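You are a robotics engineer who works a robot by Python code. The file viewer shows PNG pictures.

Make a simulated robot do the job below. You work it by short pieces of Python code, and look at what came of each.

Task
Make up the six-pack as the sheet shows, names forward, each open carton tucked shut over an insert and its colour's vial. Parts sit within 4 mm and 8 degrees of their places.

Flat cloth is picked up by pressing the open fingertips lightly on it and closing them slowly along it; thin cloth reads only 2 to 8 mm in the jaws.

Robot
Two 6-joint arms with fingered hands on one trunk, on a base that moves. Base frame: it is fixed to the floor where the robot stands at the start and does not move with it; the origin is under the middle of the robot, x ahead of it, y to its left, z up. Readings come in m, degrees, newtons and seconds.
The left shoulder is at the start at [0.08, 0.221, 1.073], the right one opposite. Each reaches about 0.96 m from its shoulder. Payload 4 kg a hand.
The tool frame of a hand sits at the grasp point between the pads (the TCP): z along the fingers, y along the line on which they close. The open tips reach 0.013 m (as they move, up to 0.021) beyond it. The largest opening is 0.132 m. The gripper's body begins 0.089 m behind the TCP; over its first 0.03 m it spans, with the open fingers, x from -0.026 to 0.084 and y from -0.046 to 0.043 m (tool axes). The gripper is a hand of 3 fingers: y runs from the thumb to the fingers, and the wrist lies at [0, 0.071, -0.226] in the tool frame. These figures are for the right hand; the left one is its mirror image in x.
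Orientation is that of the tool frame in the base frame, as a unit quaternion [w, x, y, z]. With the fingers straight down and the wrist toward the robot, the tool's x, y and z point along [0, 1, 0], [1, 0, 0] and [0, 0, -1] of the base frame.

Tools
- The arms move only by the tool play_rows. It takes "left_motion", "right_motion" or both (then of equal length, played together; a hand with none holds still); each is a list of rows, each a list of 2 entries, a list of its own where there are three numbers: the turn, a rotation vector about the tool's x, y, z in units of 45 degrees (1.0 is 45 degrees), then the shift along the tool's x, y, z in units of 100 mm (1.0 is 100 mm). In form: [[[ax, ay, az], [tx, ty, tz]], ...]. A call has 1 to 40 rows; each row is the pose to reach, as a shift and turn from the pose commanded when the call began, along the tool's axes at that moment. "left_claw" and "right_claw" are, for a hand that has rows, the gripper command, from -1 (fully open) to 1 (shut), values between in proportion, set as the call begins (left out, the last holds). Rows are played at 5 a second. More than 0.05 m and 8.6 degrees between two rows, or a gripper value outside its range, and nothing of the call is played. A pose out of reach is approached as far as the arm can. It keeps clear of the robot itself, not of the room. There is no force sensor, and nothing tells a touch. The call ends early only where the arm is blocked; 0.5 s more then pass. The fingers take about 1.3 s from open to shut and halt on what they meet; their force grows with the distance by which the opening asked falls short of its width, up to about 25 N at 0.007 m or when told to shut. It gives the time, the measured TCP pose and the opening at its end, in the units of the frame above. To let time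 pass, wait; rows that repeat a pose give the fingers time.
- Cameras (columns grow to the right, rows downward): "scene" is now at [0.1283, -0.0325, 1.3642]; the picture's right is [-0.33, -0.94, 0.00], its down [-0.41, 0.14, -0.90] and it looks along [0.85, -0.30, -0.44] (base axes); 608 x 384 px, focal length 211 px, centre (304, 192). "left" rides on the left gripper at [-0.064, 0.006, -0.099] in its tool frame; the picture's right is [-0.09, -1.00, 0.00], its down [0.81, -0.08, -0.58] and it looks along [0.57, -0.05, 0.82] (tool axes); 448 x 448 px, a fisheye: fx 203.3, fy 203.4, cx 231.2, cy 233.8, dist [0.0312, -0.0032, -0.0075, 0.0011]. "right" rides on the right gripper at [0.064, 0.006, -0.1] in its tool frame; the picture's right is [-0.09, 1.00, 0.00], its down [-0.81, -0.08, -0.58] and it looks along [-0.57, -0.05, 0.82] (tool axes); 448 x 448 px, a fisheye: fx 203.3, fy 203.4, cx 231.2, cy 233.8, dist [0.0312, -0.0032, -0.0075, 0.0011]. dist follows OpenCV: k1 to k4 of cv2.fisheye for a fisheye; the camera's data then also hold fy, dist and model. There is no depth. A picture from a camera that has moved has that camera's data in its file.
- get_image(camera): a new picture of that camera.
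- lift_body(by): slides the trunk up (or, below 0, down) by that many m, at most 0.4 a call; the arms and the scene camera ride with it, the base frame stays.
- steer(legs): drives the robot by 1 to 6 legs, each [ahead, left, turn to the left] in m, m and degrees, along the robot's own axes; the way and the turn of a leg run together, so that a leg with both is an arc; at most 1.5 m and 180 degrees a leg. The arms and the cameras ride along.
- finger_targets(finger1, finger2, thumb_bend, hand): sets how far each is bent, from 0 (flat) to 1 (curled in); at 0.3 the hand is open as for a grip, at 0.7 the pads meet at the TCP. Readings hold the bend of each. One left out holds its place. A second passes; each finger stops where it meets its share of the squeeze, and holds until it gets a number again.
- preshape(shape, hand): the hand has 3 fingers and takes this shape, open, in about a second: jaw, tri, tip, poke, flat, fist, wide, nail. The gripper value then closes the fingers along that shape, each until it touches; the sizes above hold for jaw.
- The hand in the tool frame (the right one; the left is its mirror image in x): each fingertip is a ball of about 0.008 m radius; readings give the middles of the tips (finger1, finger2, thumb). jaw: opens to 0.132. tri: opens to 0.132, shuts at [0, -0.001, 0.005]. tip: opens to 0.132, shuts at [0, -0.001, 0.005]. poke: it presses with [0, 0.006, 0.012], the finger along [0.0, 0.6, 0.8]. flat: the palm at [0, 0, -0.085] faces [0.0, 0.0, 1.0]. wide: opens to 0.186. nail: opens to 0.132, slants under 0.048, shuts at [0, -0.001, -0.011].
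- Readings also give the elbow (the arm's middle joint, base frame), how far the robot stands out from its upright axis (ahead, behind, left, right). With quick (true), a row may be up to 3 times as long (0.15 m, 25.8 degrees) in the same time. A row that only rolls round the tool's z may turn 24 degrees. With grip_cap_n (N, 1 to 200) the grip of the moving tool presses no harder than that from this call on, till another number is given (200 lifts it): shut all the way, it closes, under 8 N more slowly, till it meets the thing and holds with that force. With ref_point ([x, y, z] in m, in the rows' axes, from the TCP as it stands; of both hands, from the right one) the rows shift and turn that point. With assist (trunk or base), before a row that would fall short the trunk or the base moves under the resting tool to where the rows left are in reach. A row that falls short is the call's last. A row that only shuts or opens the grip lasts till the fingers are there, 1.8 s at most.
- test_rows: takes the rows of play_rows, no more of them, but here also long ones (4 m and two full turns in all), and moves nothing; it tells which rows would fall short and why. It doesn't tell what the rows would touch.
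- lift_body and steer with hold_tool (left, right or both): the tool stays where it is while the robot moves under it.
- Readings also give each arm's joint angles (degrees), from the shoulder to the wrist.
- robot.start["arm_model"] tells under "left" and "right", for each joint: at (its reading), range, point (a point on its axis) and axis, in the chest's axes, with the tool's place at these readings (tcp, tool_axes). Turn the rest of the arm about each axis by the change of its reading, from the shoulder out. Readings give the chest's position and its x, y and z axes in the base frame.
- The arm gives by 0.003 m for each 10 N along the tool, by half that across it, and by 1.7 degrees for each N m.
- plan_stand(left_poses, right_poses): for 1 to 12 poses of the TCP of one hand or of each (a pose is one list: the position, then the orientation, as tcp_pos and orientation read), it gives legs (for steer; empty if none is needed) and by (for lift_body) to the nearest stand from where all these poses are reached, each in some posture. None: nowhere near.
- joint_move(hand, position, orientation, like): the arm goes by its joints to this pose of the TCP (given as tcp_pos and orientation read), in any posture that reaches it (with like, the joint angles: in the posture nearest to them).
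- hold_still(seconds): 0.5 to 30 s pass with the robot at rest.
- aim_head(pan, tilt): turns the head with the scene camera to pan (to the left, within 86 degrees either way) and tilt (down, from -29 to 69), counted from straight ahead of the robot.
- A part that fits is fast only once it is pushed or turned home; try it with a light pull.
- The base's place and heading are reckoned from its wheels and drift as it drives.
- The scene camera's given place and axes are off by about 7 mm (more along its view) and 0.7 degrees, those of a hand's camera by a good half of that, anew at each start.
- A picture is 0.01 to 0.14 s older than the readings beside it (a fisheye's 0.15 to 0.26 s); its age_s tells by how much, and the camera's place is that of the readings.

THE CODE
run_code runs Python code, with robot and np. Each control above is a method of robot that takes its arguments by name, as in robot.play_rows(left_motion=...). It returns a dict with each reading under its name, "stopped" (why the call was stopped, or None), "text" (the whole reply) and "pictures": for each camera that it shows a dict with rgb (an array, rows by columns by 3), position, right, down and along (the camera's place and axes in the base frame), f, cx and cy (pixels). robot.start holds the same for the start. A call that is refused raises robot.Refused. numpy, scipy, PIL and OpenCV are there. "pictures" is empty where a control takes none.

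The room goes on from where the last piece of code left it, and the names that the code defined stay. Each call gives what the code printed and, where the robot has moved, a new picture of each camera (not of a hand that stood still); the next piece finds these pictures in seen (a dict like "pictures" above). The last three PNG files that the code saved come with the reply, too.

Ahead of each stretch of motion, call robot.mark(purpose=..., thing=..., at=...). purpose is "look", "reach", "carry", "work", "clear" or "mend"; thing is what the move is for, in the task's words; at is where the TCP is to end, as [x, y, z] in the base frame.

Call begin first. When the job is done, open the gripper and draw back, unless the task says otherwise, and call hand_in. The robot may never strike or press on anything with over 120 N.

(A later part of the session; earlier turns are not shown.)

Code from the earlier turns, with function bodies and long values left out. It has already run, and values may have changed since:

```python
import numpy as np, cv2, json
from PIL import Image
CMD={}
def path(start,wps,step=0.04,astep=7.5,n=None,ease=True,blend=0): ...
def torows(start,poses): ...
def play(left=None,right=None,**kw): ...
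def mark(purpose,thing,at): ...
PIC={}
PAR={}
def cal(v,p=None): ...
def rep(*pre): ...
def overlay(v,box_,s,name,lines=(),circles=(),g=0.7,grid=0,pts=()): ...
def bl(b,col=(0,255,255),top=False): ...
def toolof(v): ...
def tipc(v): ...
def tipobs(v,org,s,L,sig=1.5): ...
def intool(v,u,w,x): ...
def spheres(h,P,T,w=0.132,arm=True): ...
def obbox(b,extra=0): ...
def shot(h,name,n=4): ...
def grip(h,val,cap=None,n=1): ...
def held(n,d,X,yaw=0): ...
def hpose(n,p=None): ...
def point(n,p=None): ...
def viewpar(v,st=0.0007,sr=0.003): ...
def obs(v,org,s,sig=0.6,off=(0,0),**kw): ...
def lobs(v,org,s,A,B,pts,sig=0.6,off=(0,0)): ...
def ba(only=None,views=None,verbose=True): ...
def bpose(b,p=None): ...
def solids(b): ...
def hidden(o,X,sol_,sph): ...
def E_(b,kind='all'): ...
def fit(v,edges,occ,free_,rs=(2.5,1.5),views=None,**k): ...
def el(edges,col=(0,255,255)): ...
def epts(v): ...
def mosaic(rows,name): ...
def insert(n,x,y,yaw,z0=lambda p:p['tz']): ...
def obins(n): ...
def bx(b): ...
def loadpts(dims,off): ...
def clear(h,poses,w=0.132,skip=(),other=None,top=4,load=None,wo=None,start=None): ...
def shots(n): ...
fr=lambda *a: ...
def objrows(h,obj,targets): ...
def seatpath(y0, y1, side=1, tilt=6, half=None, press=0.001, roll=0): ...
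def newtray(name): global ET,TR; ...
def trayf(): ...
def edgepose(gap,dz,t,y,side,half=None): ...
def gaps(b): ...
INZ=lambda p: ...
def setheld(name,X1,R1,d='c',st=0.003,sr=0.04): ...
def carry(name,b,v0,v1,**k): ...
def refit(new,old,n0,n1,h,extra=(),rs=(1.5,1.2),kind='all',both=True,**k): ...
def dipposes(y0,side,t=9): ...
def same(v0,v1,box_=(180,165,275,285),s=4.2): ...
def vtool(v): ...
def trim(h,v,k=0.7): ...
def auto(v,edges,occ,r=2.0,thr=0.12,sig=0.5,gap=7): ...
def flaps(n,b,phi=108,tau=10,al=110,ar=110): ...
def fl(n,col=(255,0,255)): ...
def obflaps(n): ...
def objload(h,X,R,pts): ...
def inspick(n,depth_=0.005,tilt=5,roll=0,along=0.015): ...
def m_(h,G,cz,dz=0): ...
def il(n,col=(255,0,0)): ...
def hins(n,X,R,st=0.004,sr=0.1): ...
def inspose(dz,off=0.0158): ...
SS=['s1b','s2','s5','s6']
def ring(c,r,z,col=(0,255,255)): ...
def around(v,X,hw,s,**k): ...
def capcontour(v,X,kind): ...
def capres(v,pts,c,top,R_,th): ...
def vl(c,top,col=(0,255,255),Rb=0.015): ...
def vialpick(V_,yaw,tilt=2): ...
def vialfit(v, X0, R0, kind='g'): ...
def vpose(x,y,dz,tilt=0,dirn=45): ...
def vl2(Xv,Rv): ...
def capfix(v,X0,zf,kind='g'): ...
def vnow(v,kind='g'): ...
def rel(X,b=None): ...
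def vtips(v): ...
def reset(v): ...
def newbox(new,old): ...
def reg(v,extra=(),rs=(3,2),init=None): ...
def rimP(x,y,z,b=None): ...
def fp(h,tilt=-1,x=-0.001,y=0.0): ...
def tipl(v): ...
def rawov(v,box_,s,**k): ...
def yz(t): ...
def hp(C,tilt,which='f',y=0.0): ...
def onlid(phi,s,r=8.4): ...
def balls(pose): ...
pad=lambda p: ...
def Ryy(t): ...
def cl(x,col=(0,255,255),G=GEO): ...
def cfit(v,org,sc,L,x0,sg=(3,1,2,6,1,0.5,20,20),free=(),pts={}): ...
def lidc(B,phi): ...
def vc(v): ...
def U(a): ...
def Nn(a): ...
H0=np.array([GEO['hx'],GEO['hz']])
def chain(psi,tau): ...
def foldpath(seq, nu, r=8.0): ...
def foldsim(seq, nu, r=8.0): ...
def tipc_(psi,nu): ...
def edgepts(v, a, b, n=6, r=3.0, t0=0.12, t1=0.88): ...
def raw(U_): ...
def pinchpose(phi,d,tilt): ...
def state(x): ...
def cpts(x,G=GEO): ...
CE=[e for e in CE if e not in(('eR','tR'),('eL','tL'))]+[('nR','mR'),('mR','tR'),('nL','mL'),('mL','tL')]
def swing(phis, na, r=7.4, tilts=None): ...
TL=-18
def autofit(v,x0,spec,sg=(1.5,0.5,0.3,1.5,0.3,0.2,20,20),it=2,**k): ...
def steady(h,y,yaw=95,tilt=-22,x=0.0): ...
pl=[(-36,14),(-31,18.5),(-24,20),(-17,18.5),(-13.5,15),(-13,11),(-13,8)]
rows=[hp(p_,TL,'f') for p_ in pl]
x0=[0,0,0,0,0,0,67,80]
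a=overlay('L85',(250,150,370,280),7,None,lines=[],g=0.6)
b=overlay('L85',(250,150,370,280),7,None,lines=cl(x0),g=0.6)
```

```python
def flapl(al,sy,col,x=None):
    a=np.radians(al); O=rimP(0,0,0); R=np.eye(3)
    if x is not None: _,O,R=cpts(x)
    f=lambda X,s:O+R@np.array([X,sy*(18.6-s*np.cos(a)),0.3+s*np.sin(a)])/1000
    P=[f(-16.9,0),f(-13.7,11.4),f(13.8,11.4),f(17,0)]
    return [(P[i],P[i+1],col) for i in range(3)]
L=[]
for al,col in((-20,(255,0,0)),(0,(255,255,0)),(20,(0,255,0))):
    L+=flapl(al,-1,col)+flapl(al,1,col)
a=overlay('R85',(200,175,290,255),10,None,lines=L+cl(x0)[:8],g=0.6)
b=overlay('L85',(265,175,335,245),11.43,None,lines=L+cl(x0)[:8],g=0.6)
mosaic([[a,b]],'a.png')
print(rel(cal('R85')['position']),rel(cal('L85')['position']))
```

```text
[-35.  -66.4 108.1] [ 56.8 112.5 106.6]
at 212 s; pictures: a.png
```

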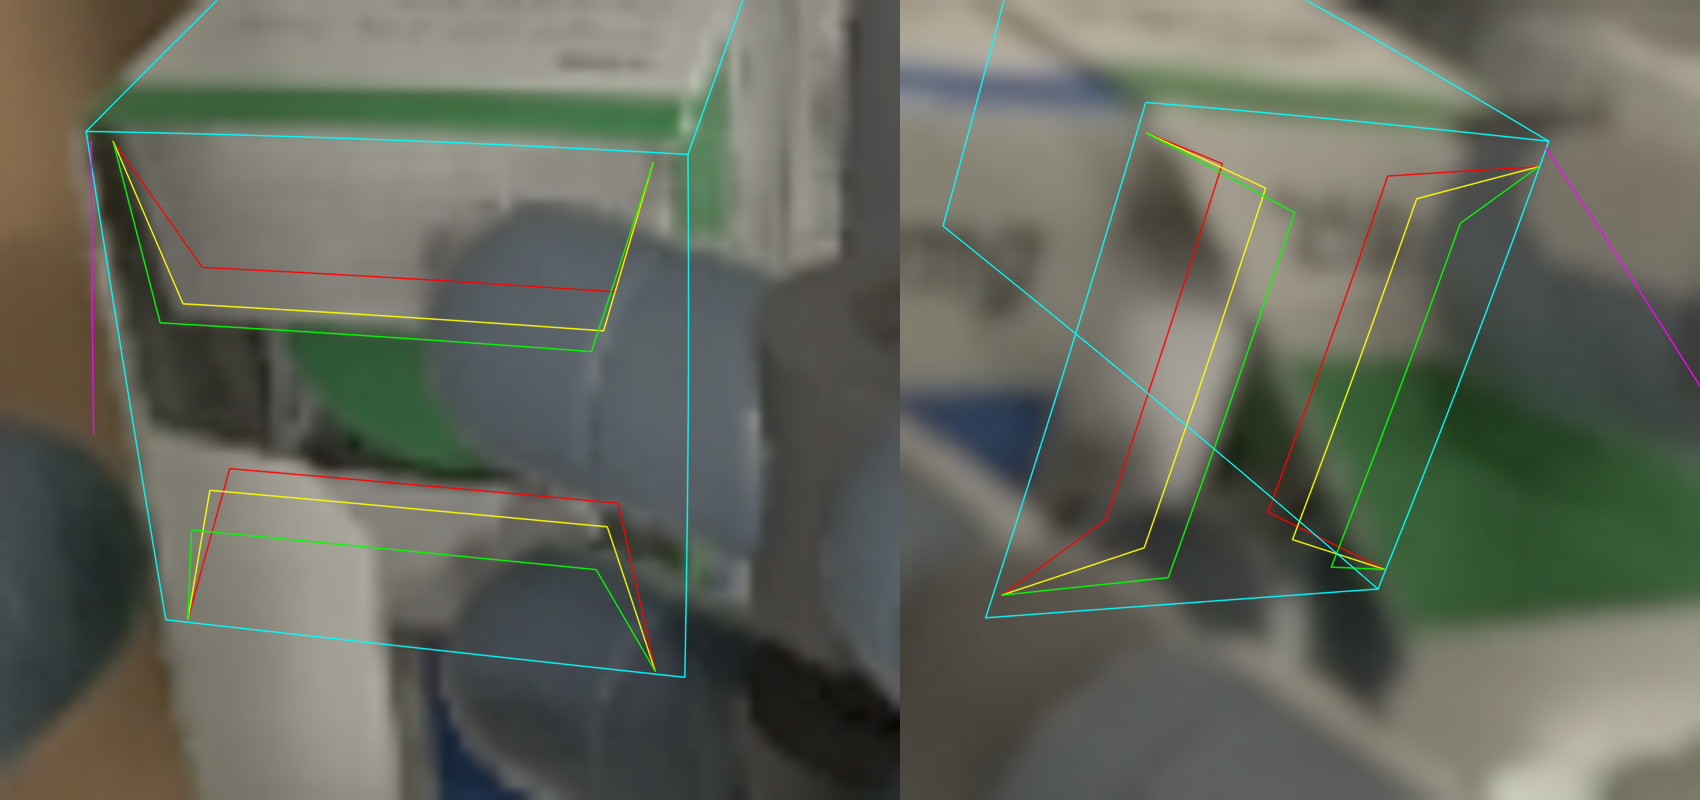

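```python
g=hp((-9,5.3),-14,'f',y=0.0009)
print(balls(g))
mark('work','green carton side flaps',g[0])
p=path(CMD['right'],[hp((-10,7.8),-16,'f',y=0.0006),g],step=0.002,astep=2,n=4,ease=False)
r=play(right=p+[g]*7)
shots(86)
print([rel(t) for t in vtips('R86')], r['right_fingertips'])
L=[]
for al,col in((-20,(255,0,0)),(0,(255,255,0)),(20,(0,255,0))):
    L+=flapl(al,-1,col)+flapl(al,1,col)
a=overlay('R86',(195,165,295,265),8,None,lines=L+cl(x0)[:8],g=0.6)
b=overlay('L86',(260,165,350,255),8.9,None,lines=L+cl(x0)[:8],g=0.6)
mosaic([[a,b]],'a.png')
```

```text
[array([-9. ,  5.3]), array([25., 15.])]
t 214.1 stopped None chest [0.2775, -0.0044, 1.4712]
  right [ 0.4138 -0.0972  0.9118] err mm [-1.8 -0.2  2.4] deg 0.8 w 0.0166 q [-30.5, -21.1, 0.0, 118.5, -31.2, -52.2, -139.6]
[array([ -9.6, -11.8,   7.5]), array([-7.8, 11.8,  9. ]), array([23.5, -0. , 17.1])] [[0.0125, 0.017, 0.0054], [-0.0111, 0.0153, 0.0046], [0.0002, -0.0172, 0.0041]]
at 214 s; pictures: scene, right, a.png
```

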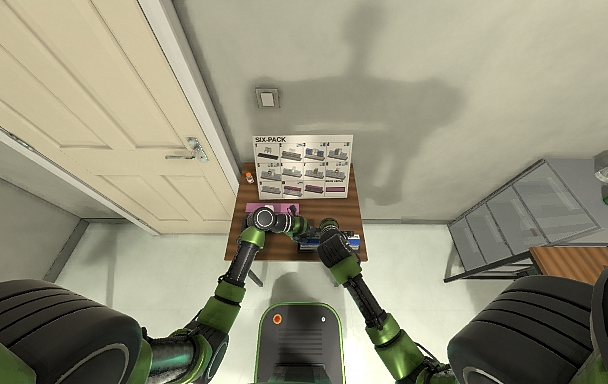

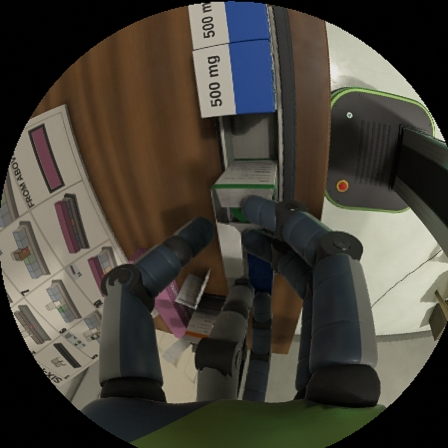

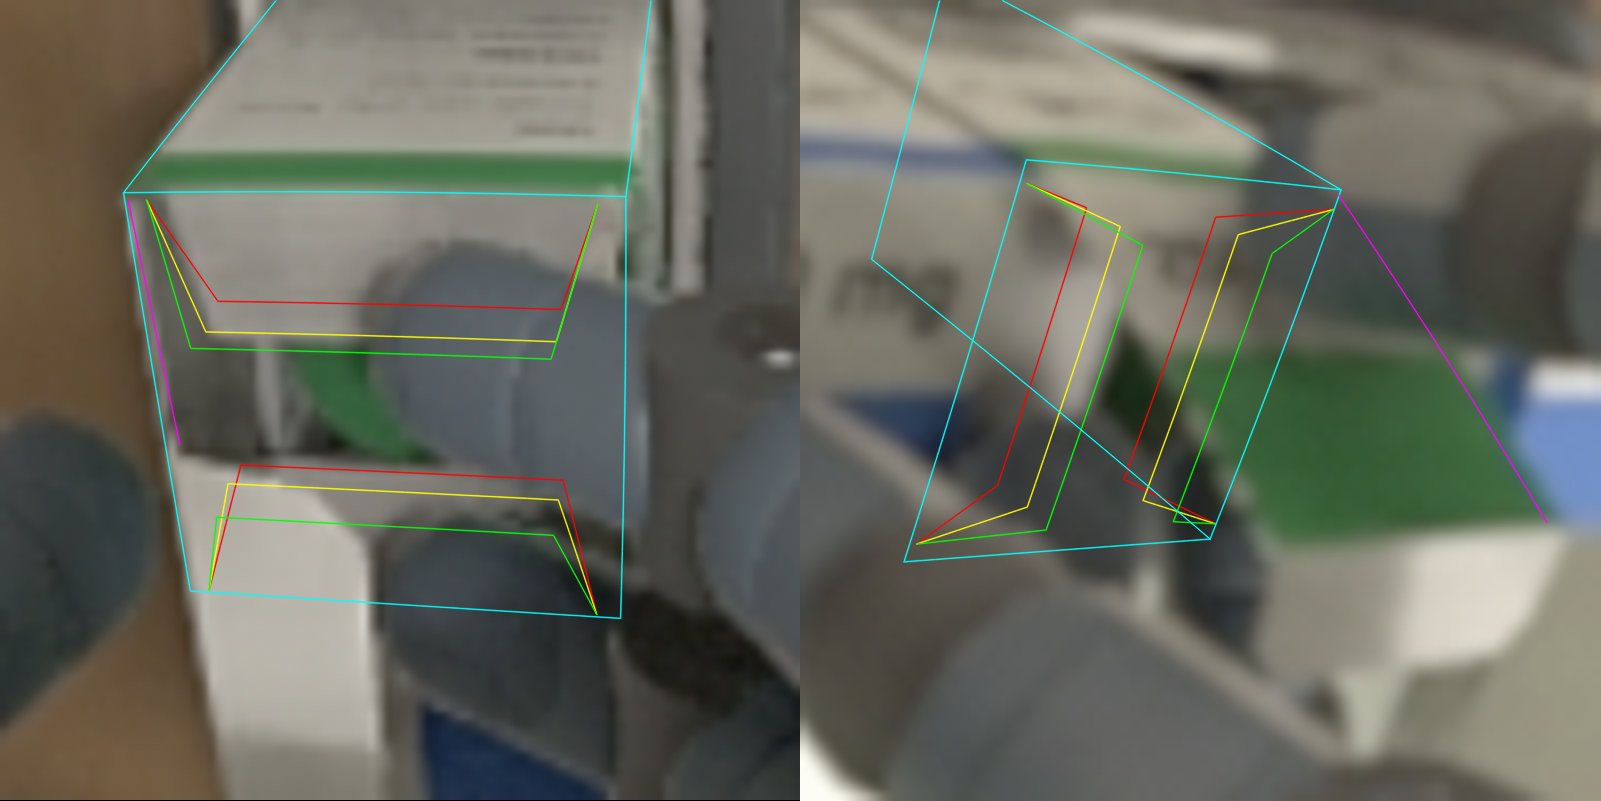

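```python
print('R85.t0' in PAR,'L85.t0' in PAR,'L84.t0' in PAR, [k for k in PAR if k.endswith('.t0')][-8:])
reg('R86'); 
print([rel(t) for t in vtips('R86')])
a=overlay('R86',(195,150,315,280),7,None,g=0.5)
b=overlay('R86',(195,150,315,280),7,None,lines=cl([0,0,0,0,0,0,64,80])+sum([bl(n) for n in SS],[]),circles=[(t,0.008) for t in vtips('R86')],g=0.5)
mosaic([[a,b]],'a.png')
```

```text
True True True ['R82.t0', 'L82.t0', 'R83.t0', 'L83.t0', 'R84.t0', 'L84.t0', 'R85.t0', 'L85.t0']
R86 t0=-1.4(0.2) r0=0.2(0.1) t1=-0.0(0.3) r1=0.4(0.1) t2=0.9(0.2) r2=-0.4(0.1)
[array([ -8.6, -11.8,   6.9]), array([-7.1, 11.8,  8.3]), array([24.3,  0.3, 16.3])]
at 214 s; pictures: a.png
```

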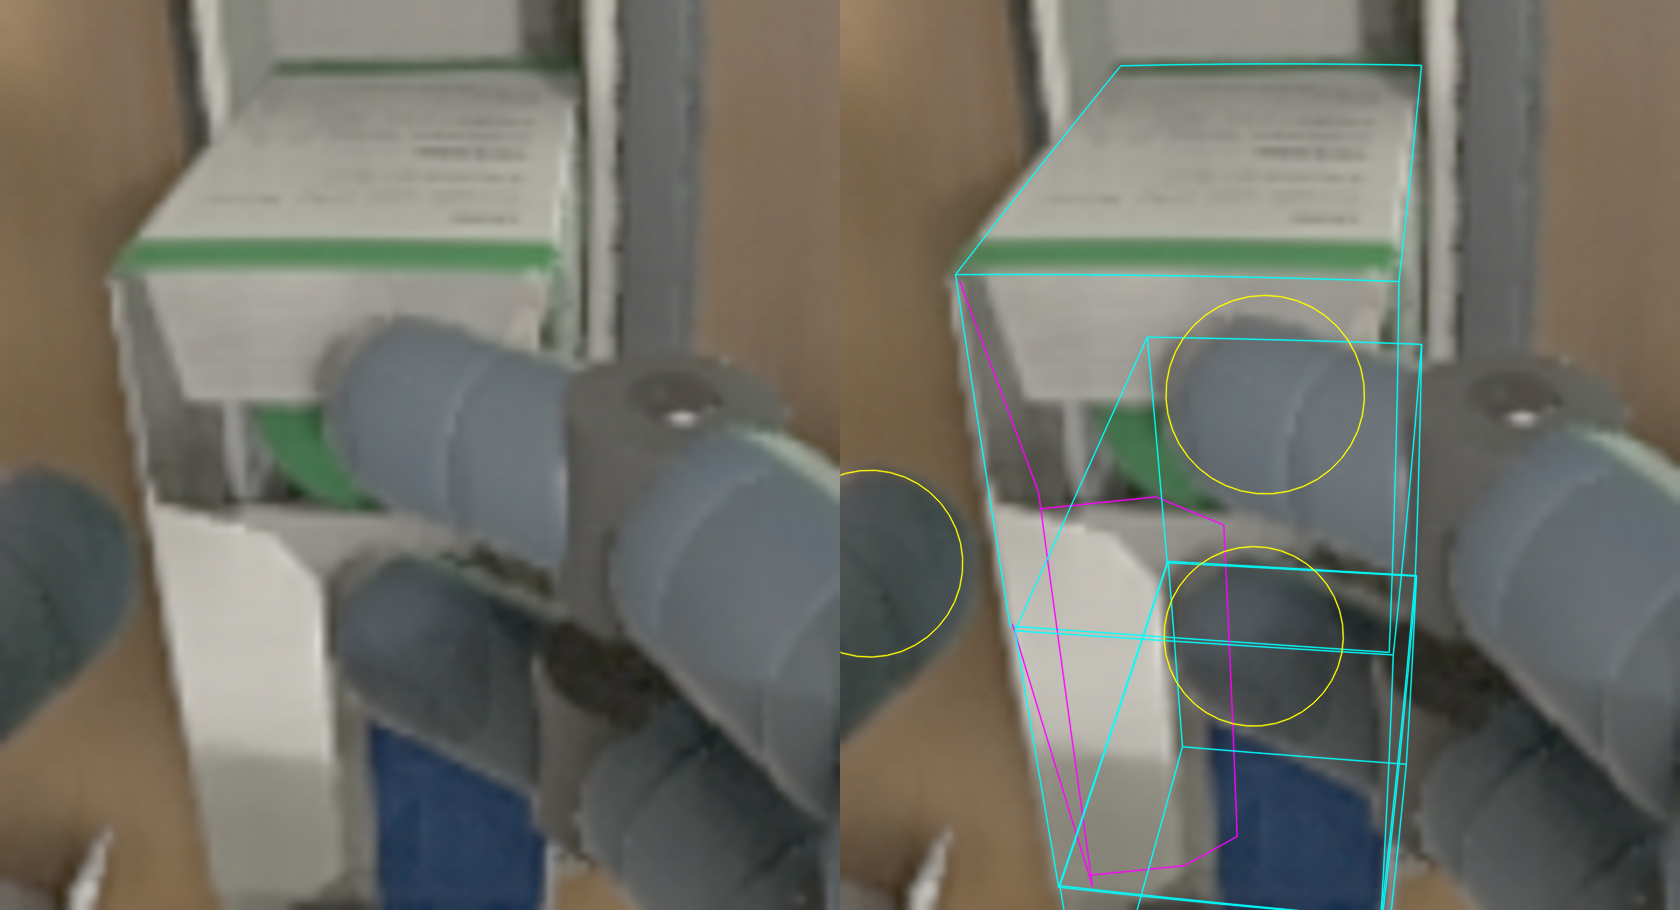

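```python
def thphi(B,r=7.9):
    d=np.array(B)-H0; return np.degrees(np.arctan2(d[1],-d[0])-np.arcsin(min(1,r/np.linalg.norm(d))))
TIP={'f':np.array([0.0170,0.0050]),'th':np.array([-0.0172,0.0041])}
W_=[((-9.3,7.6),-13),((-12,7.8),-11.5),((-15,7.8),-10),((-17.3,7.8),-9),((-19,7.9),-8.5)]
p=[hp(c,t,'f',y=0.0007) for c,t in W_]
for q in p: print(balls(q), round(thphi(balls(q)[1]),1))
mark('work','green carton lid',p[-1][0])
r=play(right=p+[p[-1]])
shots(87); reg('R87')
print([rel(t) for t in vtips('R87')], r['right_fingertips'])
x0=[0,0,0,0,0,0,45,80]
a=overlay('R87',(185,150,305,280),7,None,lines=cl(x0),g=0.55)
b=overlay('L87',(250,150,370,280),7,None,lines=[],g=0.6)
mosaic([[a,b]],'a.png')
```

```text
[array([-9.3,  7.6]), array([23.8, 16.2])] 80.3
[array([-12. ,   7.8]), array([21.3, 15.5])] 69.7
[array([-15. ,   7.8]), array([18.5, 14.6])] 56.5
[array([-17.3,   7.8]), array([16.3, 14. ])] 46.2
[array([-19. ,   7.9]), array([14.7, 13.8])] 40.0
t 216.4 stopped None chest [0.2777, -0.0043, 1.4712]
  right [ 0.4033 -0.0971  0.9122] err mm [-2.6  0.1  2.1] deg 0.4 w 0.0174 q [-29.7, -19.7, 0.0, 119.3, -25.9, -58.0, -144.5]
R87 t0=-1.1(0.2) r0=-0.0(0.1) t1=-0.3(0.3) r1=0.1(0.1) t2=-0.0(0.2) r2=-0.2(0.1)
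[array([-19.9, -11.4,   9.2]), array([-21.6,  14. ,   9.4]), array([13.8,  0.6, 15.6])] [[0.0125, 0.017, 0.0054], [-0.0129, 0.0188, 0.0051], [0.0002, -0.0172, 0.0041]]
at 217 s; pictures: scene, right, a.png
```

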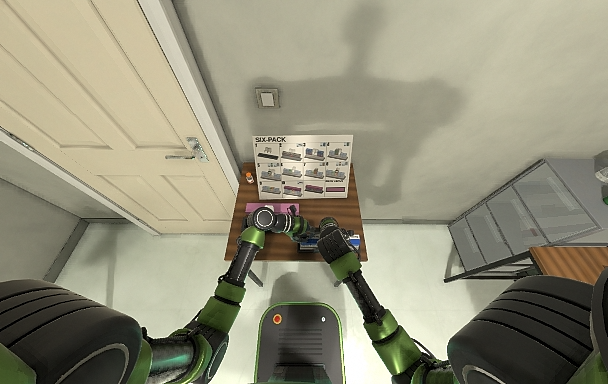

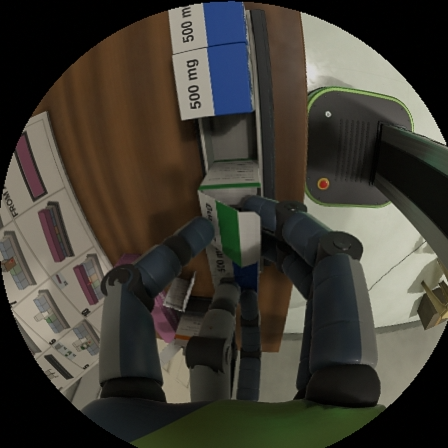

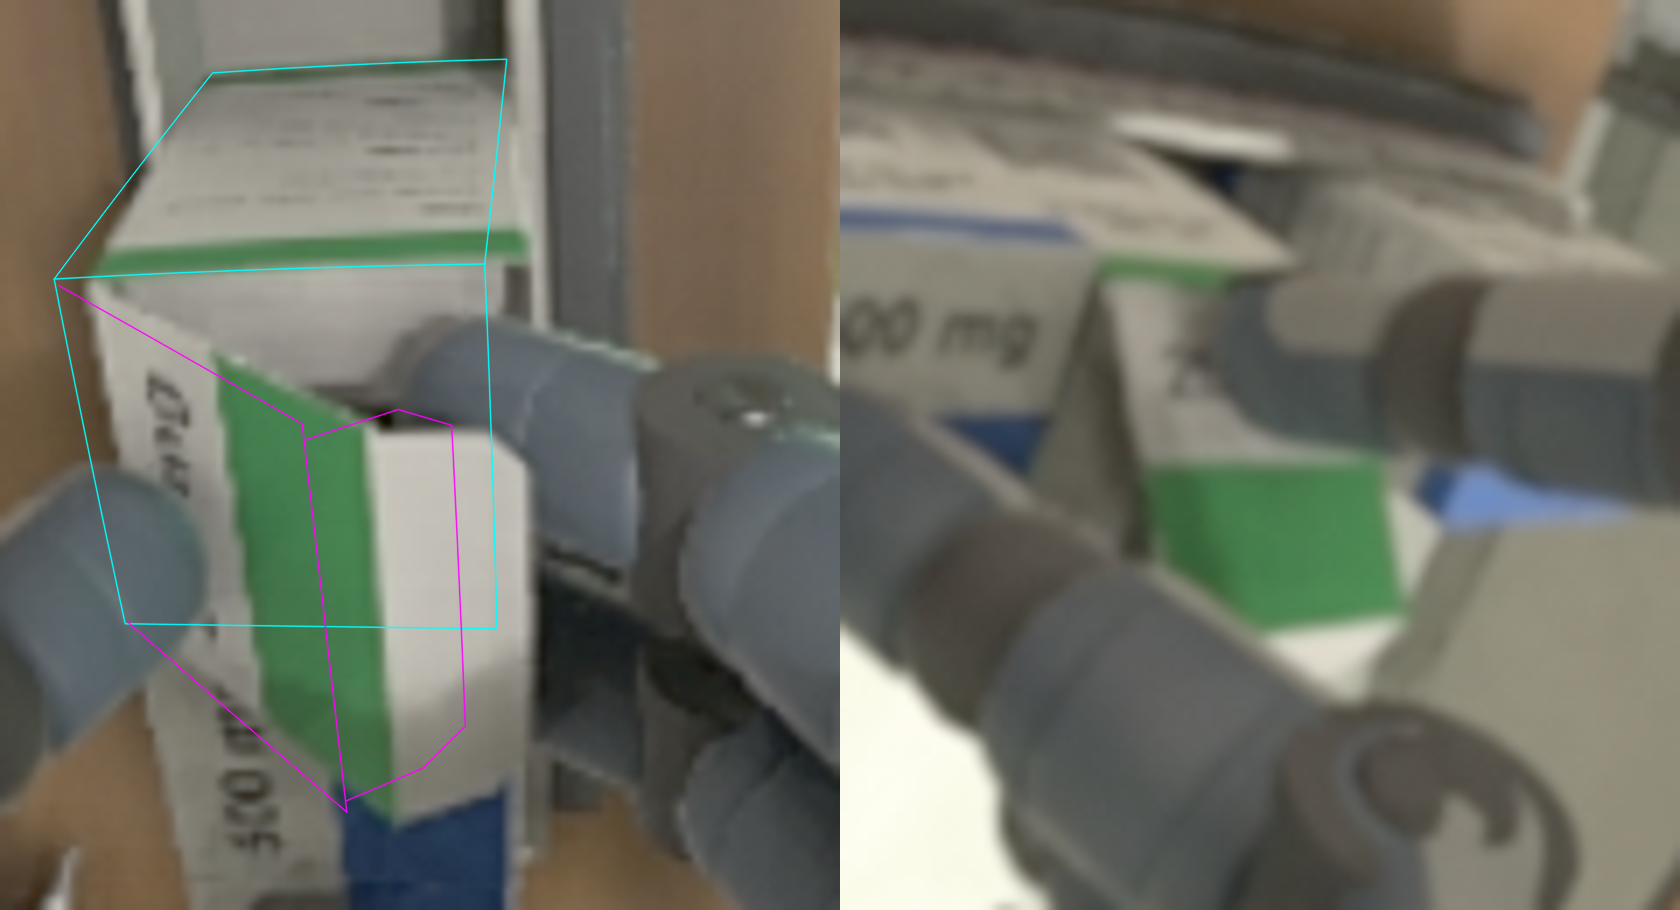

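```python
print(CE)
org=(185,150); sc=7
x,B=cfit('R87',org,sc,{'BRT-FRT':[(110,280),(300,268),(500,259)],'BRT-BRB':[(100,258),(150,180)],'FRT-FRB':[(527,245)],'eL-eR':[(366,440),(378,620),(393,800)],'hR-eR':[(215,352),(300,392),(355,418)],'hR-hL':[(92,320),(108,420)],'tL-tR':[(527,480),(530,600),(533,730)]},[-3.5,0,0,-3,0,0,43,80],sg=(3,1,2,6,1,0.5,20,20))
XC=x
a=overlay('R87',(185,150,305,280),7,None,lines=cl(x),g=0.55)
reg('L87',init='L85')
b=overlay('L87',(250,150,370,280),7,None,lines=cl(x),g=0.6)
mosaic([[a,b]],'a.png')
```

```text
[('FRT', 'BRT'), ('FRT', 'FLT'), ('FLT', 'BLT'), ('BLT', 'BRT'), ('FRT', 'FRB'), ('BRT', 'BRB'), ('FRB', 'BRB'), ('hR', 'eR'), ('hL', 'eL'), ('eL', 'eR'), ('tL', 'tR'), ('nR', 'mR'), ('mR', 'tR'), ('nL', 'mL'), ('mL', 'tL')]
dx=-3.5(0.3) dy=-0.6(0.4) dz=1.7(1.0) pitch=-2.0(1.2) yaw=0.1(0.4) roll=0.3(0.5) phi=45.0(1.3) tau=65.1(3.6) {}
balls in carton frame [[-16.1, -10.9, 8.1], [-17.9, 14.5, 8.2], [17.7, 1.3, 13.3]]
L87 t0=-0.9(0.3) r0=0.0(0.1) t1=-0.5(0.3) r1=0.0(0.1) t2=0.7(0.3) r2=-0.2(0.1)
at 217 s; pictures: a.png
```

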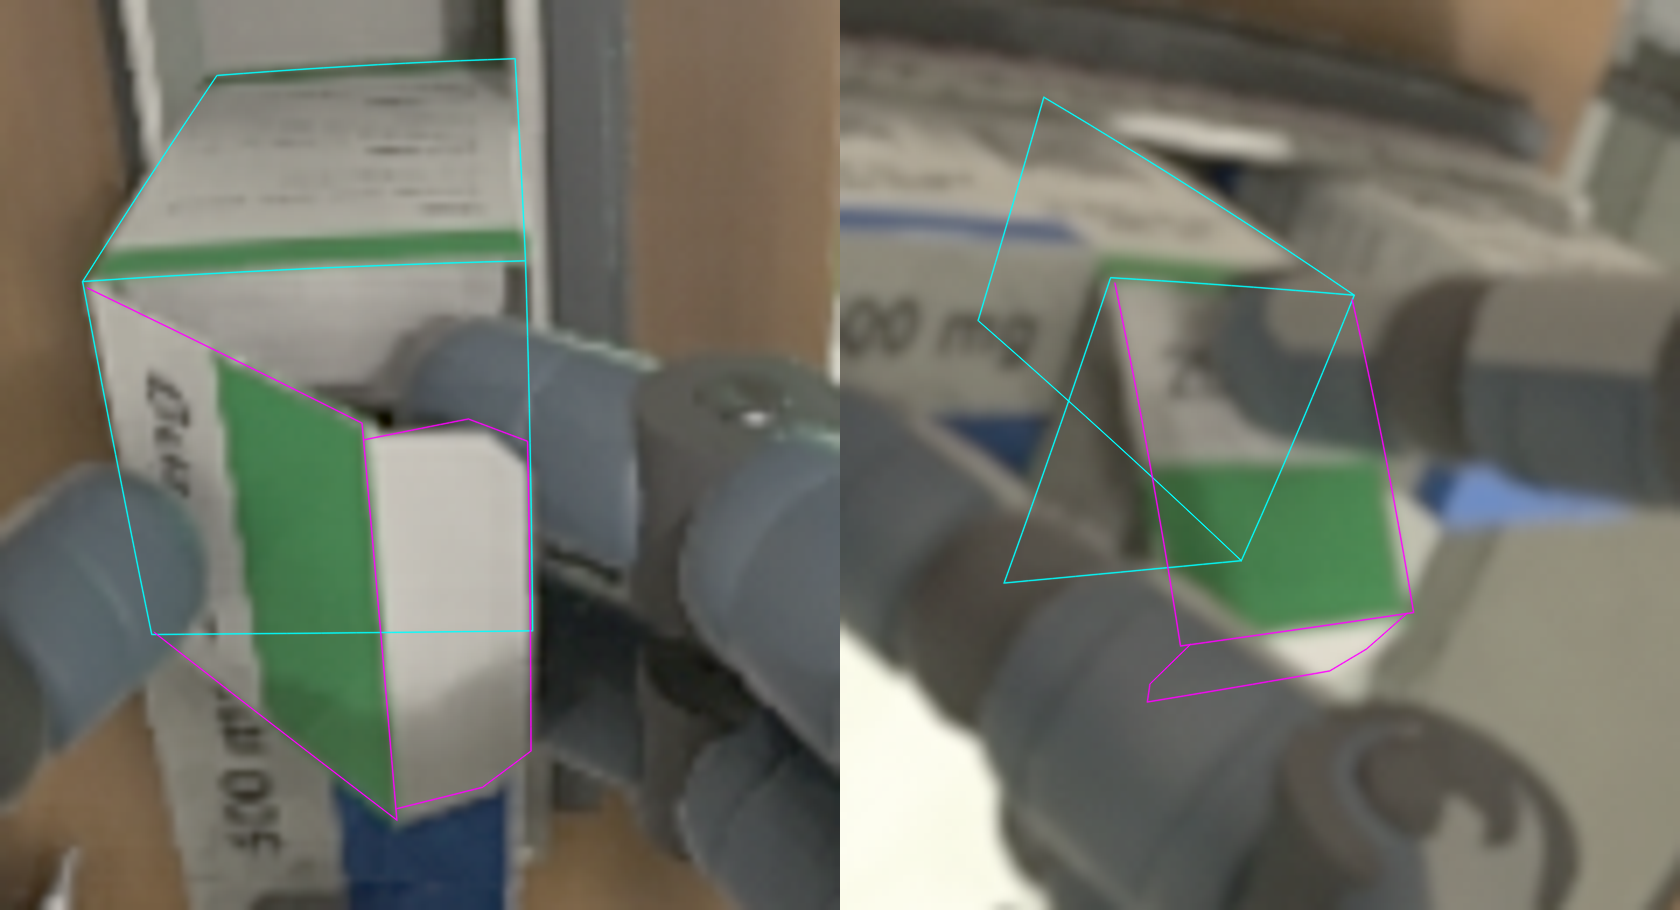

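```python
off=np.array([-0.9,1.5])
W_=[((-22.5,9.3),-13),((-25,9.2),-17),((-27.5,9.3),-20),((-30,9.6),-22),((-32.5,10.5),-22),((-34.5,12.5),-19),((-35,15),-15),((-34.5,17.5),-11)]
p=[hp(np.array(c)-off,t,'f',y=0.0) for c,t in W_]
for q in p: print(balls(q)[0]+off,balls(q)[1]+off, round(thphi(balls(q)[1]+off),1))
mark('work','green carton tuck flap',p[-1][0])
r=play(right=p+[p[-1]])
shots(88); reg('R88')
print([rel(t) for t in vtips('R88')], r['right_fingertips'])
x0=[0,0,0,0,0,0,36,75]
a=overlay('R88',(185,150,305,280),7,None,lines=cl(x0),g=0.55)
b=overlay('L88',(250,150,370,280),7,None,lines=[],g=0.6)
mosaic([[a,b]],'a.png')
```

```text
[-22.5   9.3] [10.6 17.9] 41.7
[-25.    9.2] [ 7.4 20.1] 40.4
[-27.5   9.3] [ 4.3 21.8] 38.7
[-30.    9.6] [ 1.4 23.2] 37.2
[-32.5  10.5] [-1.1 24.1] 35.7
[-34.5  12.5] [-2.5 24.5] 34.8
[-35.  15.] [-2.2 24.7] 35.4
[-34.5  17.5] [-1.1 24.9] 36.9
t 218.8 stopped None chest [0.2777, -0.0044, 1.4712]
  right [ 0.3895 -0.0967  0.9197] err mm [-1.4  1.2  0.8] deg 0.5 w 0.0166 q [-32.5, -22.9, 0.0, 122.1, -29.9, -57.0, -140.1]
R88 t0=-1.2(0.3) r0=0.1(0.1) t1=-0.3(0.3) r1=0.1(0.1) t2=0.1(0.2) r2=-0.3(0.1)
[array([-32.8, -11.8,  15.9]), array([-32.2,  12.6,  16.7]), array([ 0.6,  0.2, 23.9])] [[0.0125, 0.017, 0.0054], [-0.0119, 0.0165, 0.0048], [0.0002, -0.0172, 0.0041]]
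at 219 s; pictures: scene, right, a.png
```

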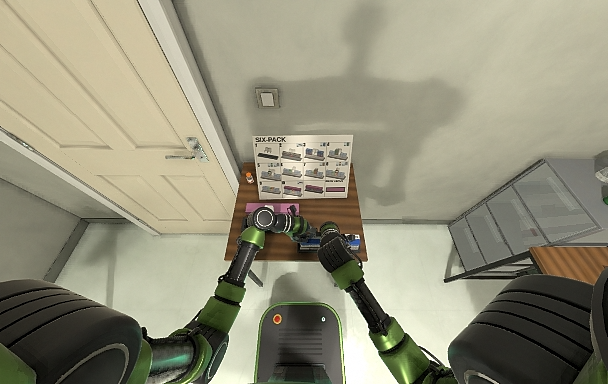

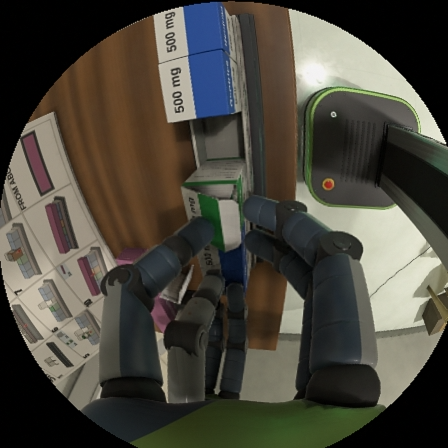

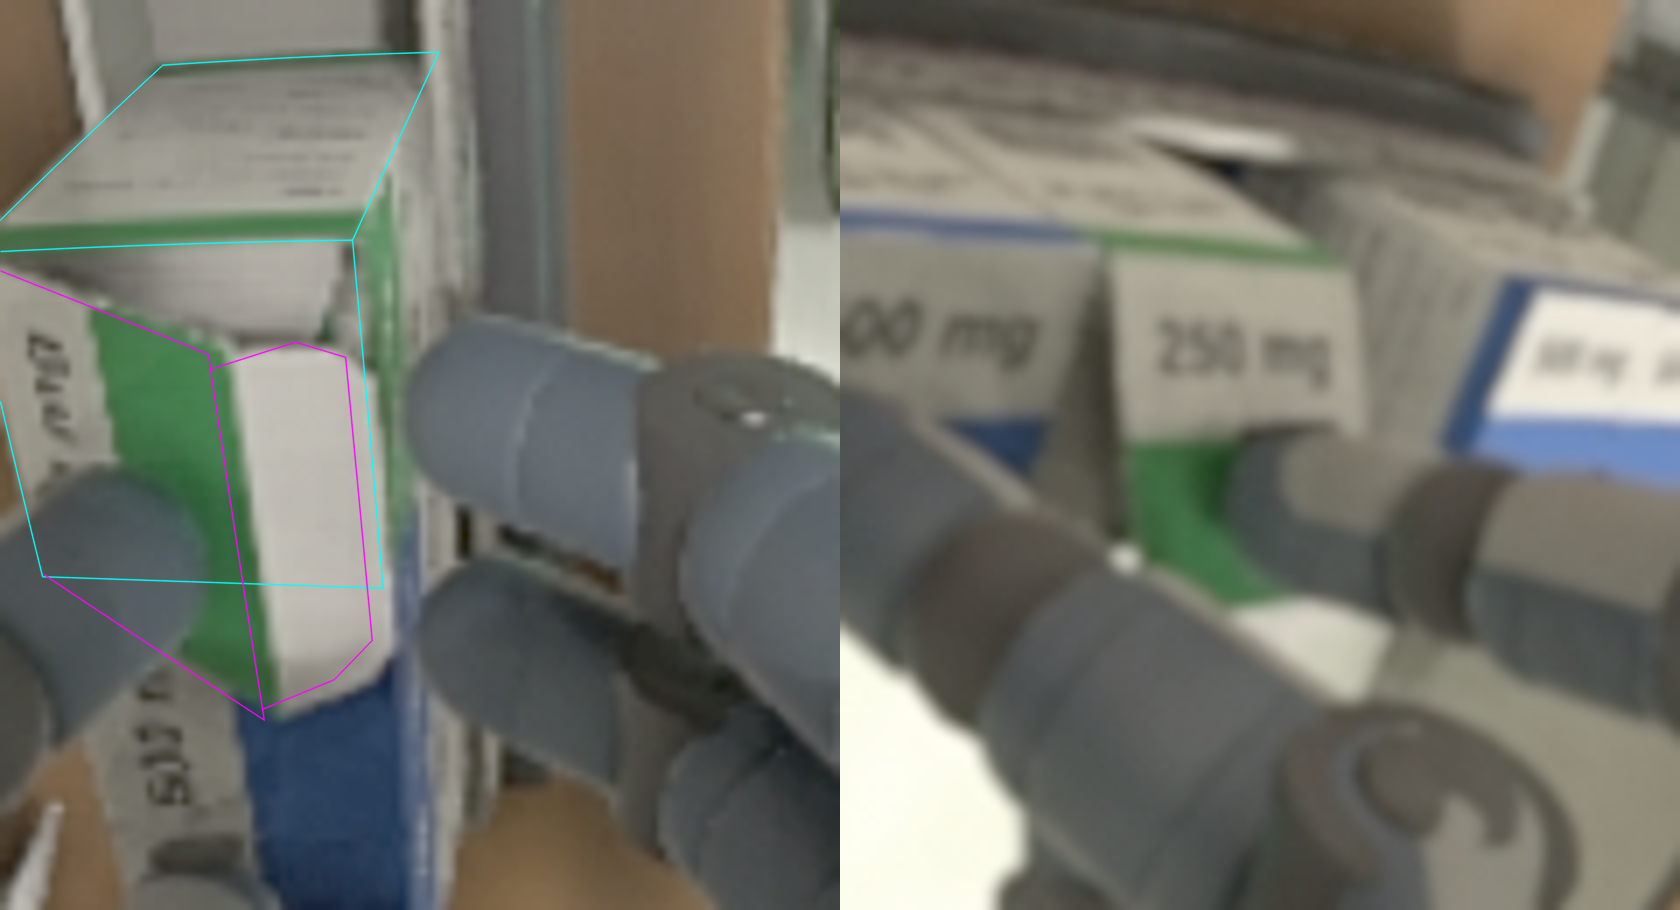

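```python
org=(185,150); sc=7
x,B=cfit('R88',org,sc,{'BRT-FRT':[(20,252),(180,245),(350,241)],'FRT-FRB':[(375,205)],'FRT-FLT':[(362,270),(368,330)],'eL-eR':[(231,355),(255,520),(280,700)],'hR-eR':[(10,268),(95,302),(190,335)],'tL-tR':[(381,400),(386,520),(391,640)]},[-1,0,0,-1,0,0,37,70],sg=(3,1,0.7,1.5,1,0.5,20,20))
XC=x
a=overlay('R88',(170,150,290,280),7,None,lines=cl(x),g=0.55)
reg('L88',init='L87')
b=overlay('L88',(250,150,370,280),7,None,lines=cl(x),g=0.6)
mosaic([[a,b]],'a.png')
P=cpts(x)[0]; print({k:rel(P[k]) for k in('eR','tR','hR')})
```

```text
dx=-0.5(0.3) dy=0.1(0.3) dz=-0.0(0.7) pitch=-0.9(1.0) yaw=-0.5(0.5) roll=-0.0(0.5) phi=34.3(0.9) tau=65.8(3.3) {}
balls in carton frame [[-31.9, -12.4, 16.4], [-31.6, 12.0, 17.2], [1.5, 0.1, 23.9]]
L88 t0=-1.1(0.2) r0=-0.0(0.1) t1=-0.6(0.3) r1=0.1(0.1) t2=-0.1(0.3) r2=-0.3(0.1)
{'eR': array([-13. , -18.3,  20.8]), 'tR': array([-22.9, -14.2,  14.5]), 'hR': array([ 17.7, -18.8,   0.5])}
at 219 s; pictures: a.png
```

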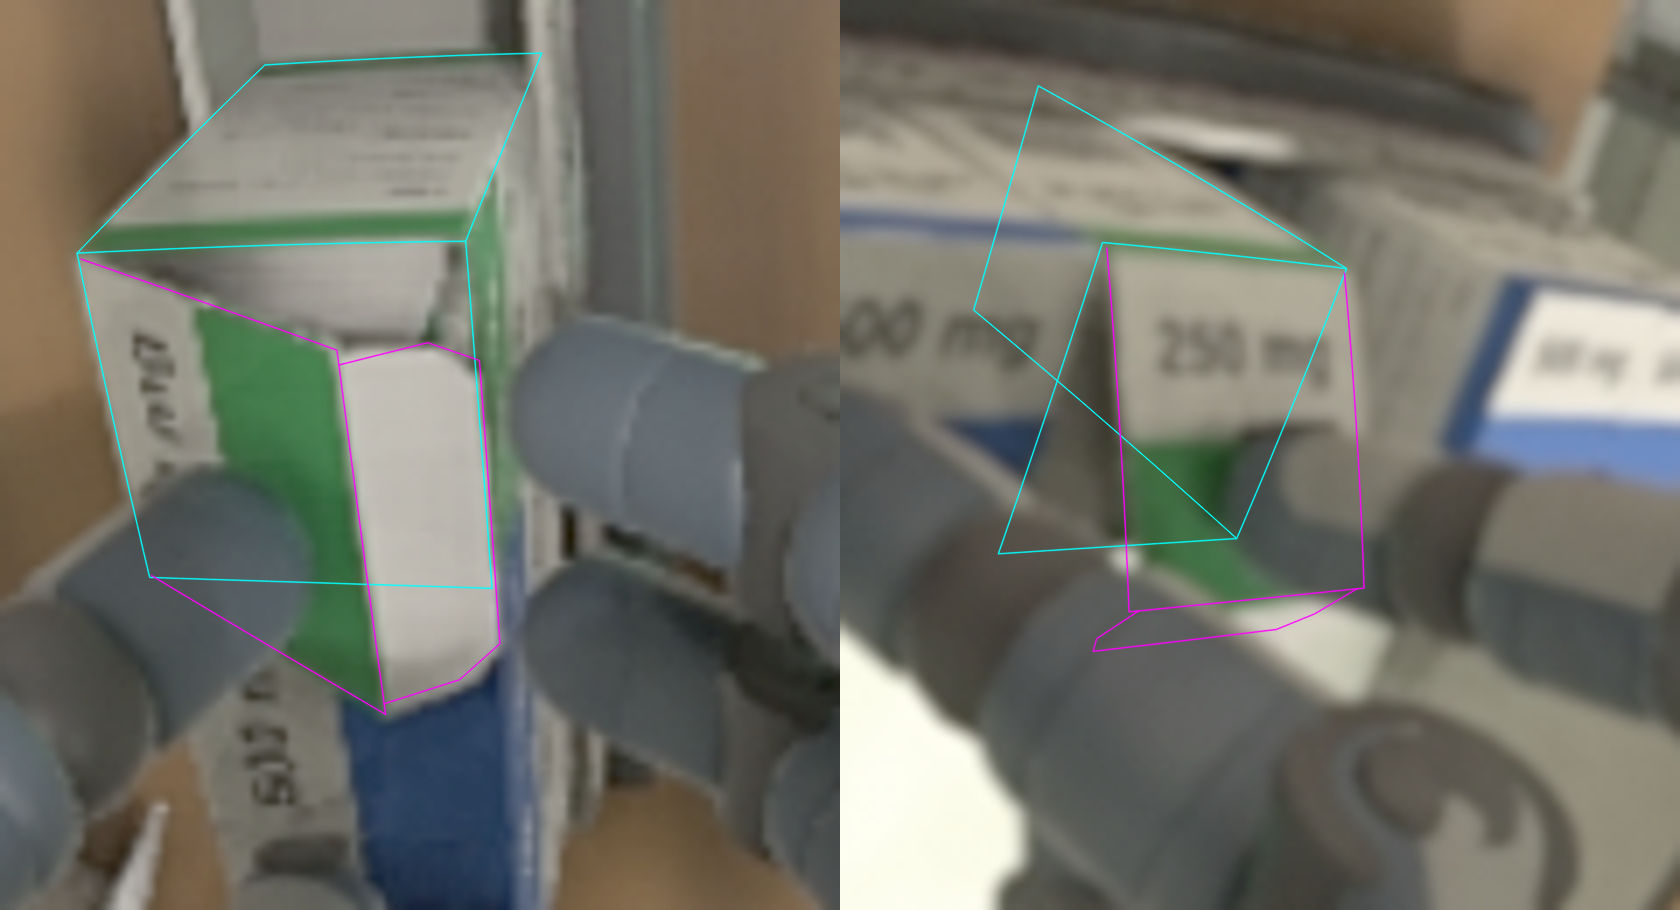

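```python
off=np.array([0.3,0.3])+[0.5,0]
seq=[(19.5,67,-0.5),(18.5,76,-0.5),(17,85,-0.5),(15.5,94,-0.5),(14,102,-1)]
fs=foldsim(seq,25,7.8)
for f in fs: print(np.round(f[0],1),np.round(f[1:],1))
W_=[((-31,18.7),-5.5)]+[(f[0],f[1]) for f in fs]+[(fs[-1][0]+[1.8,0],-1)]
p=[hp(np.array(c)-off,t,'f',y=0.0) for c,t in W_]
for q in p: print(balls(q)[0]+off,balls(q)[1]+off, round(thphi(balls(q)[1]+off),1))
print(robot.test_rows(right_motion=torows(CMD['right'],p))['text'][:300])
```

```text
[-27.4  20.1] [-0.5 34.2 11.8]
[-26.2  18.9] [-0.5 34.6 11.8]
[-25.   17.4] [-0.5 34.3 11.1]
[-23.8  16. ] [-0.5 33.6  9.8]
[-22.8  14.8] [-1.  32.6  8.6]
[-31.   18.7] [ 3.  22.9] 38.8
[-27.4  20.1] [ 6.8 21.3] 41.7
[-26.2  18.9] [ 8.  20.1] 41.4
[-25.   17.4] [ 9.2 18.6] 40.4
[-23.8  16. ] [10.4 17.2] 39.5
[-22.8  14.8] [11.3 16.3] 39.0
[-21.   14.8] [13.1 16.3] 43.5
every row is in reach
right fingertips at the last pose, as now bent (base frame): [[0.597, -0.242, 0.91], [0.607, -0.22, 0.91], [0.633, -0.243, 0.912]]
at 219 s; pictures: scene
```

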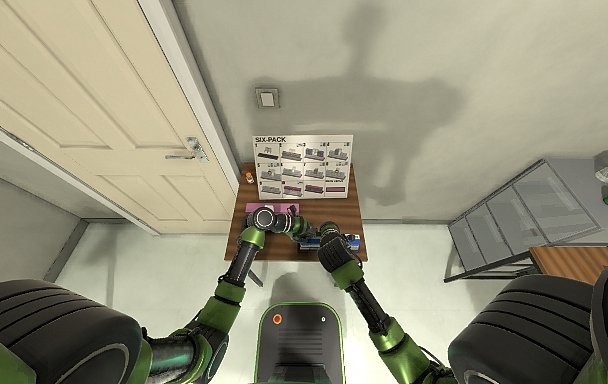

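```python
W_=[((-31,18.7),-5),(fs[0][0],1.0),(fs[1][0],0.5),(fs[2][0],0),(fs[3][0],-0.5),(fs[4][0],-1),(fs[4][0]+[1.8,0],-1)]
p=[hp(np.array(c)-off,t,'f',y=0.0) for c,t in W_]
mark('work','green carton tuck flap',p[-1][0])
r=play(right=p+[p[-1]])
shots(89); reg('R89')
print([rel(t) for t in vtips('R89')], r['right_fingertips'])
x0=[1.5,0,0,1.2,0,0,33,100]
a=overlay('R89',(185,150,305,280),7,None,lines=cl(x0),g=0.55)
b=overlay('L89',(250,150,370,280),7,None,lines=[],g=0.6)
mosaic([[a,b]],'a.png')
```

```text
t 220.6 stopped None chest [0.2782, -0.004, 1.4708]
  right [ 0.4021 -0.096   0.9154] err mm [-1.8  1.9  0.8] deg 0.4 w 0.0166 q [-26.8, -15.8, 0.0, 118.8, -18.5, -66.4, -151.2]
R89 t0=-2.2(0.2) r0=0.2(0.1) t1=1.2(0.3) r1=0.4(0.1) t2=0.5(0.2) r2=-0.2(0.1)
[array([-22.4, -11.5,  14.6]), array([-21.9,  12.9,  15.3]), array([11.8,  0.8, 16.4])] [[0.0125, 0.017, 0.0054], [-0.0119, 0.0165, 0.0048], [0.0002, -0.0172, 0.0041]]
at 221 s; pictures: scene, right, a.png
```

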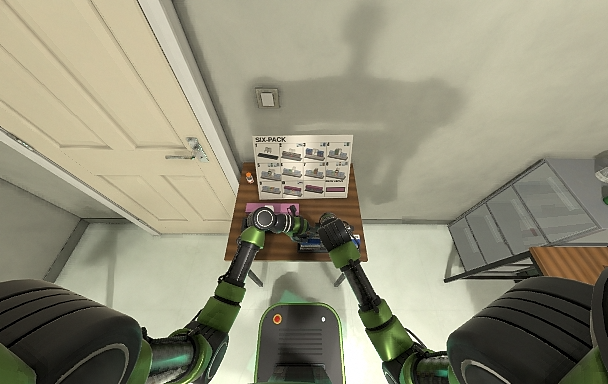

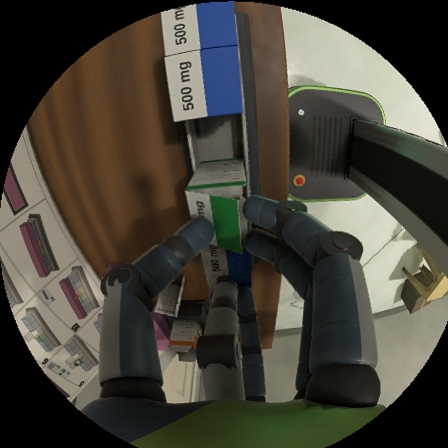

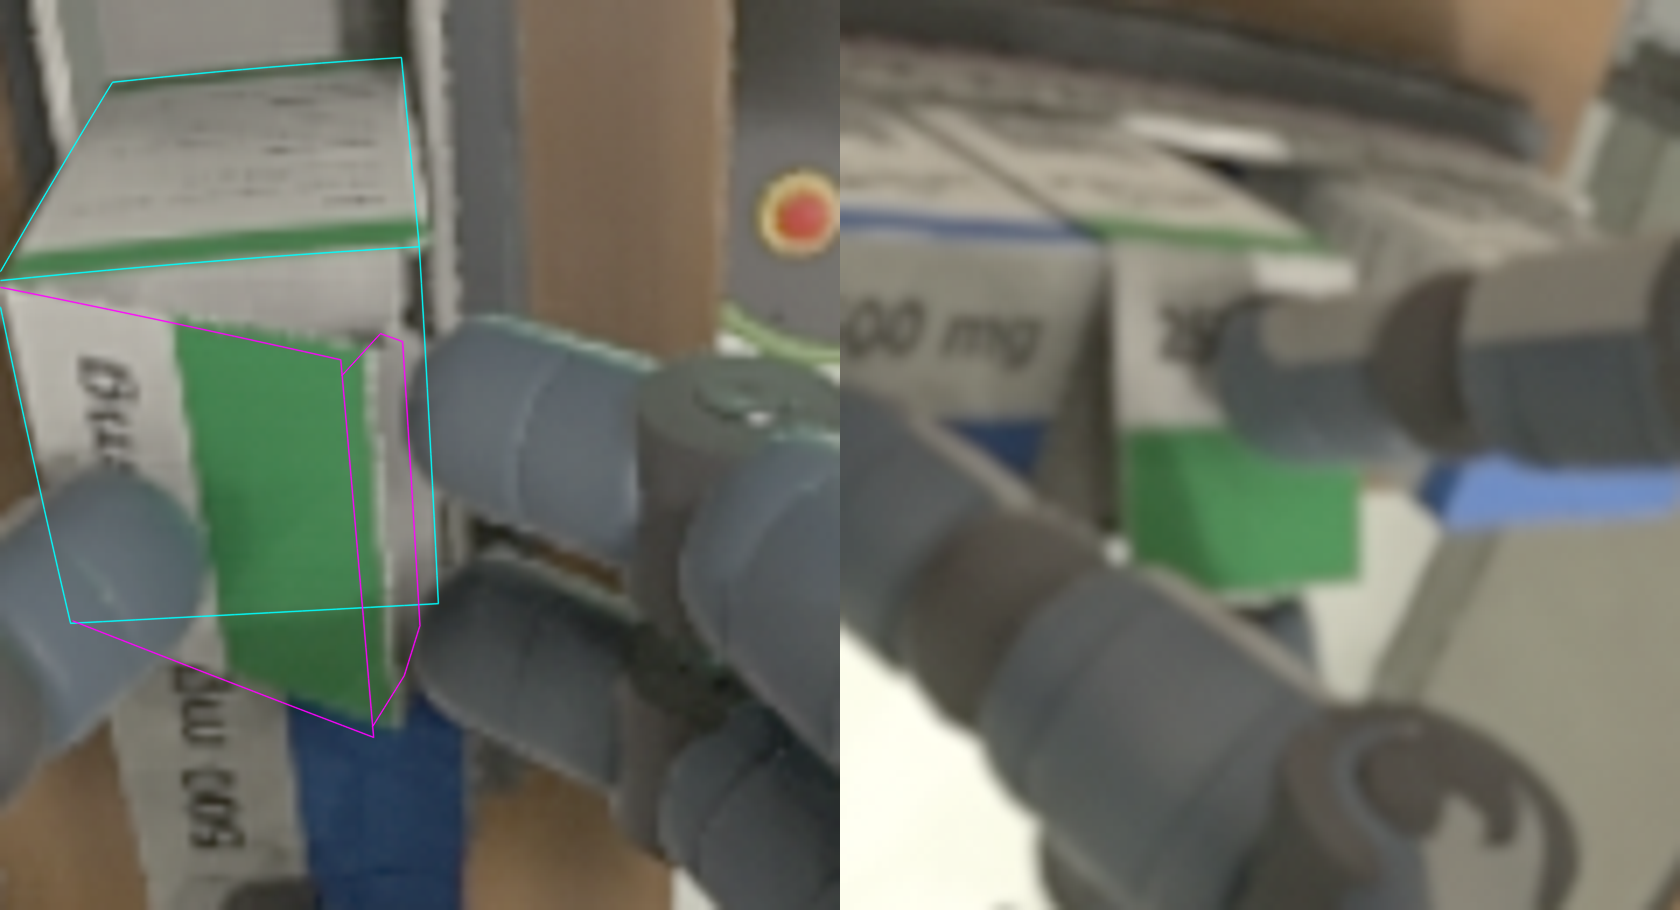

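```python
x,B=cfit('R89',org,sc,{'BRT-FRT':[(20,279),(200,263),(400,246)],'FRT-FRB':[(426,232)],'FRT-FLT':[(432,270),(435,300)],'eL-eR':[(363,360),(377,520),(392,700)],'hR-eR':[(20,287),(180,316),(340,345)],'hR-hL':[(12,320),(30,430)],'tL-tR':[(413,510),(416,550)]},[0,0,0,0,0,0,30,100],sg=(3,1,0.7,1.5,1,0.5,20,20))
XC=x
a=overlay('R89',(175,170,275,270),9,None,lines=cl(x),g=0.55)
b=overlay('R89',(220,180,270,260),11.25,None,g=0.45)
reg('L89',init='L88')
c=overlay('L89',(260,170,340,250),7,None,lines=cl(x),g=0.6)
mosaic([[a,b,c]],'a.png')
P=cpts(x)[0]; print({k:rel(P[k]) for k in('eR','tR','hR')})
```

```text
dx=0.7(0.2) dy=-0.3(0.3) dz=0.5(0.6) pitch=0.1(1.1) yaw=-0.1(0.5) roll=0.1(0.5) phi=31.2(1.2) tau=106.0(1.4) {}
balls in carton frame [[-23.1, -11.3, 14.1], [-22.8, 13.1, 14.8], [11.0, 1.2, 15.9]]
L89 t0=-1.1(0.3) r0=0.1(0.1) t1=-0.4(0.3) r1=0.1(0.1) t2=0.6(0.3) r2=-0.2(0.1)
{'eR': array([-12.3, -18.8,  19.9]), 'tR': array([-15.4, -14.8,   8.5]), 'hR': array([ 19.1, -19. ,   0.7])}
at 221 s; pictures: none, as the robot has not moved
```

View /tmp/a.png

```text
The path /tmp/a.png does not exist. Please provide a valid path.
```

```python
mosaic([[a,b,c]],'b.png')
import os; print(os.getcwd())
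```

```text
/workdir/runs/start0
at 221 s; pictures: none, as the robot has not moved
```

```python
mosaic([[a,b]],'a.png'); mosaic([[c]],'b.png')
```

```text
at 221 s; pictures: a.png, b.png
```

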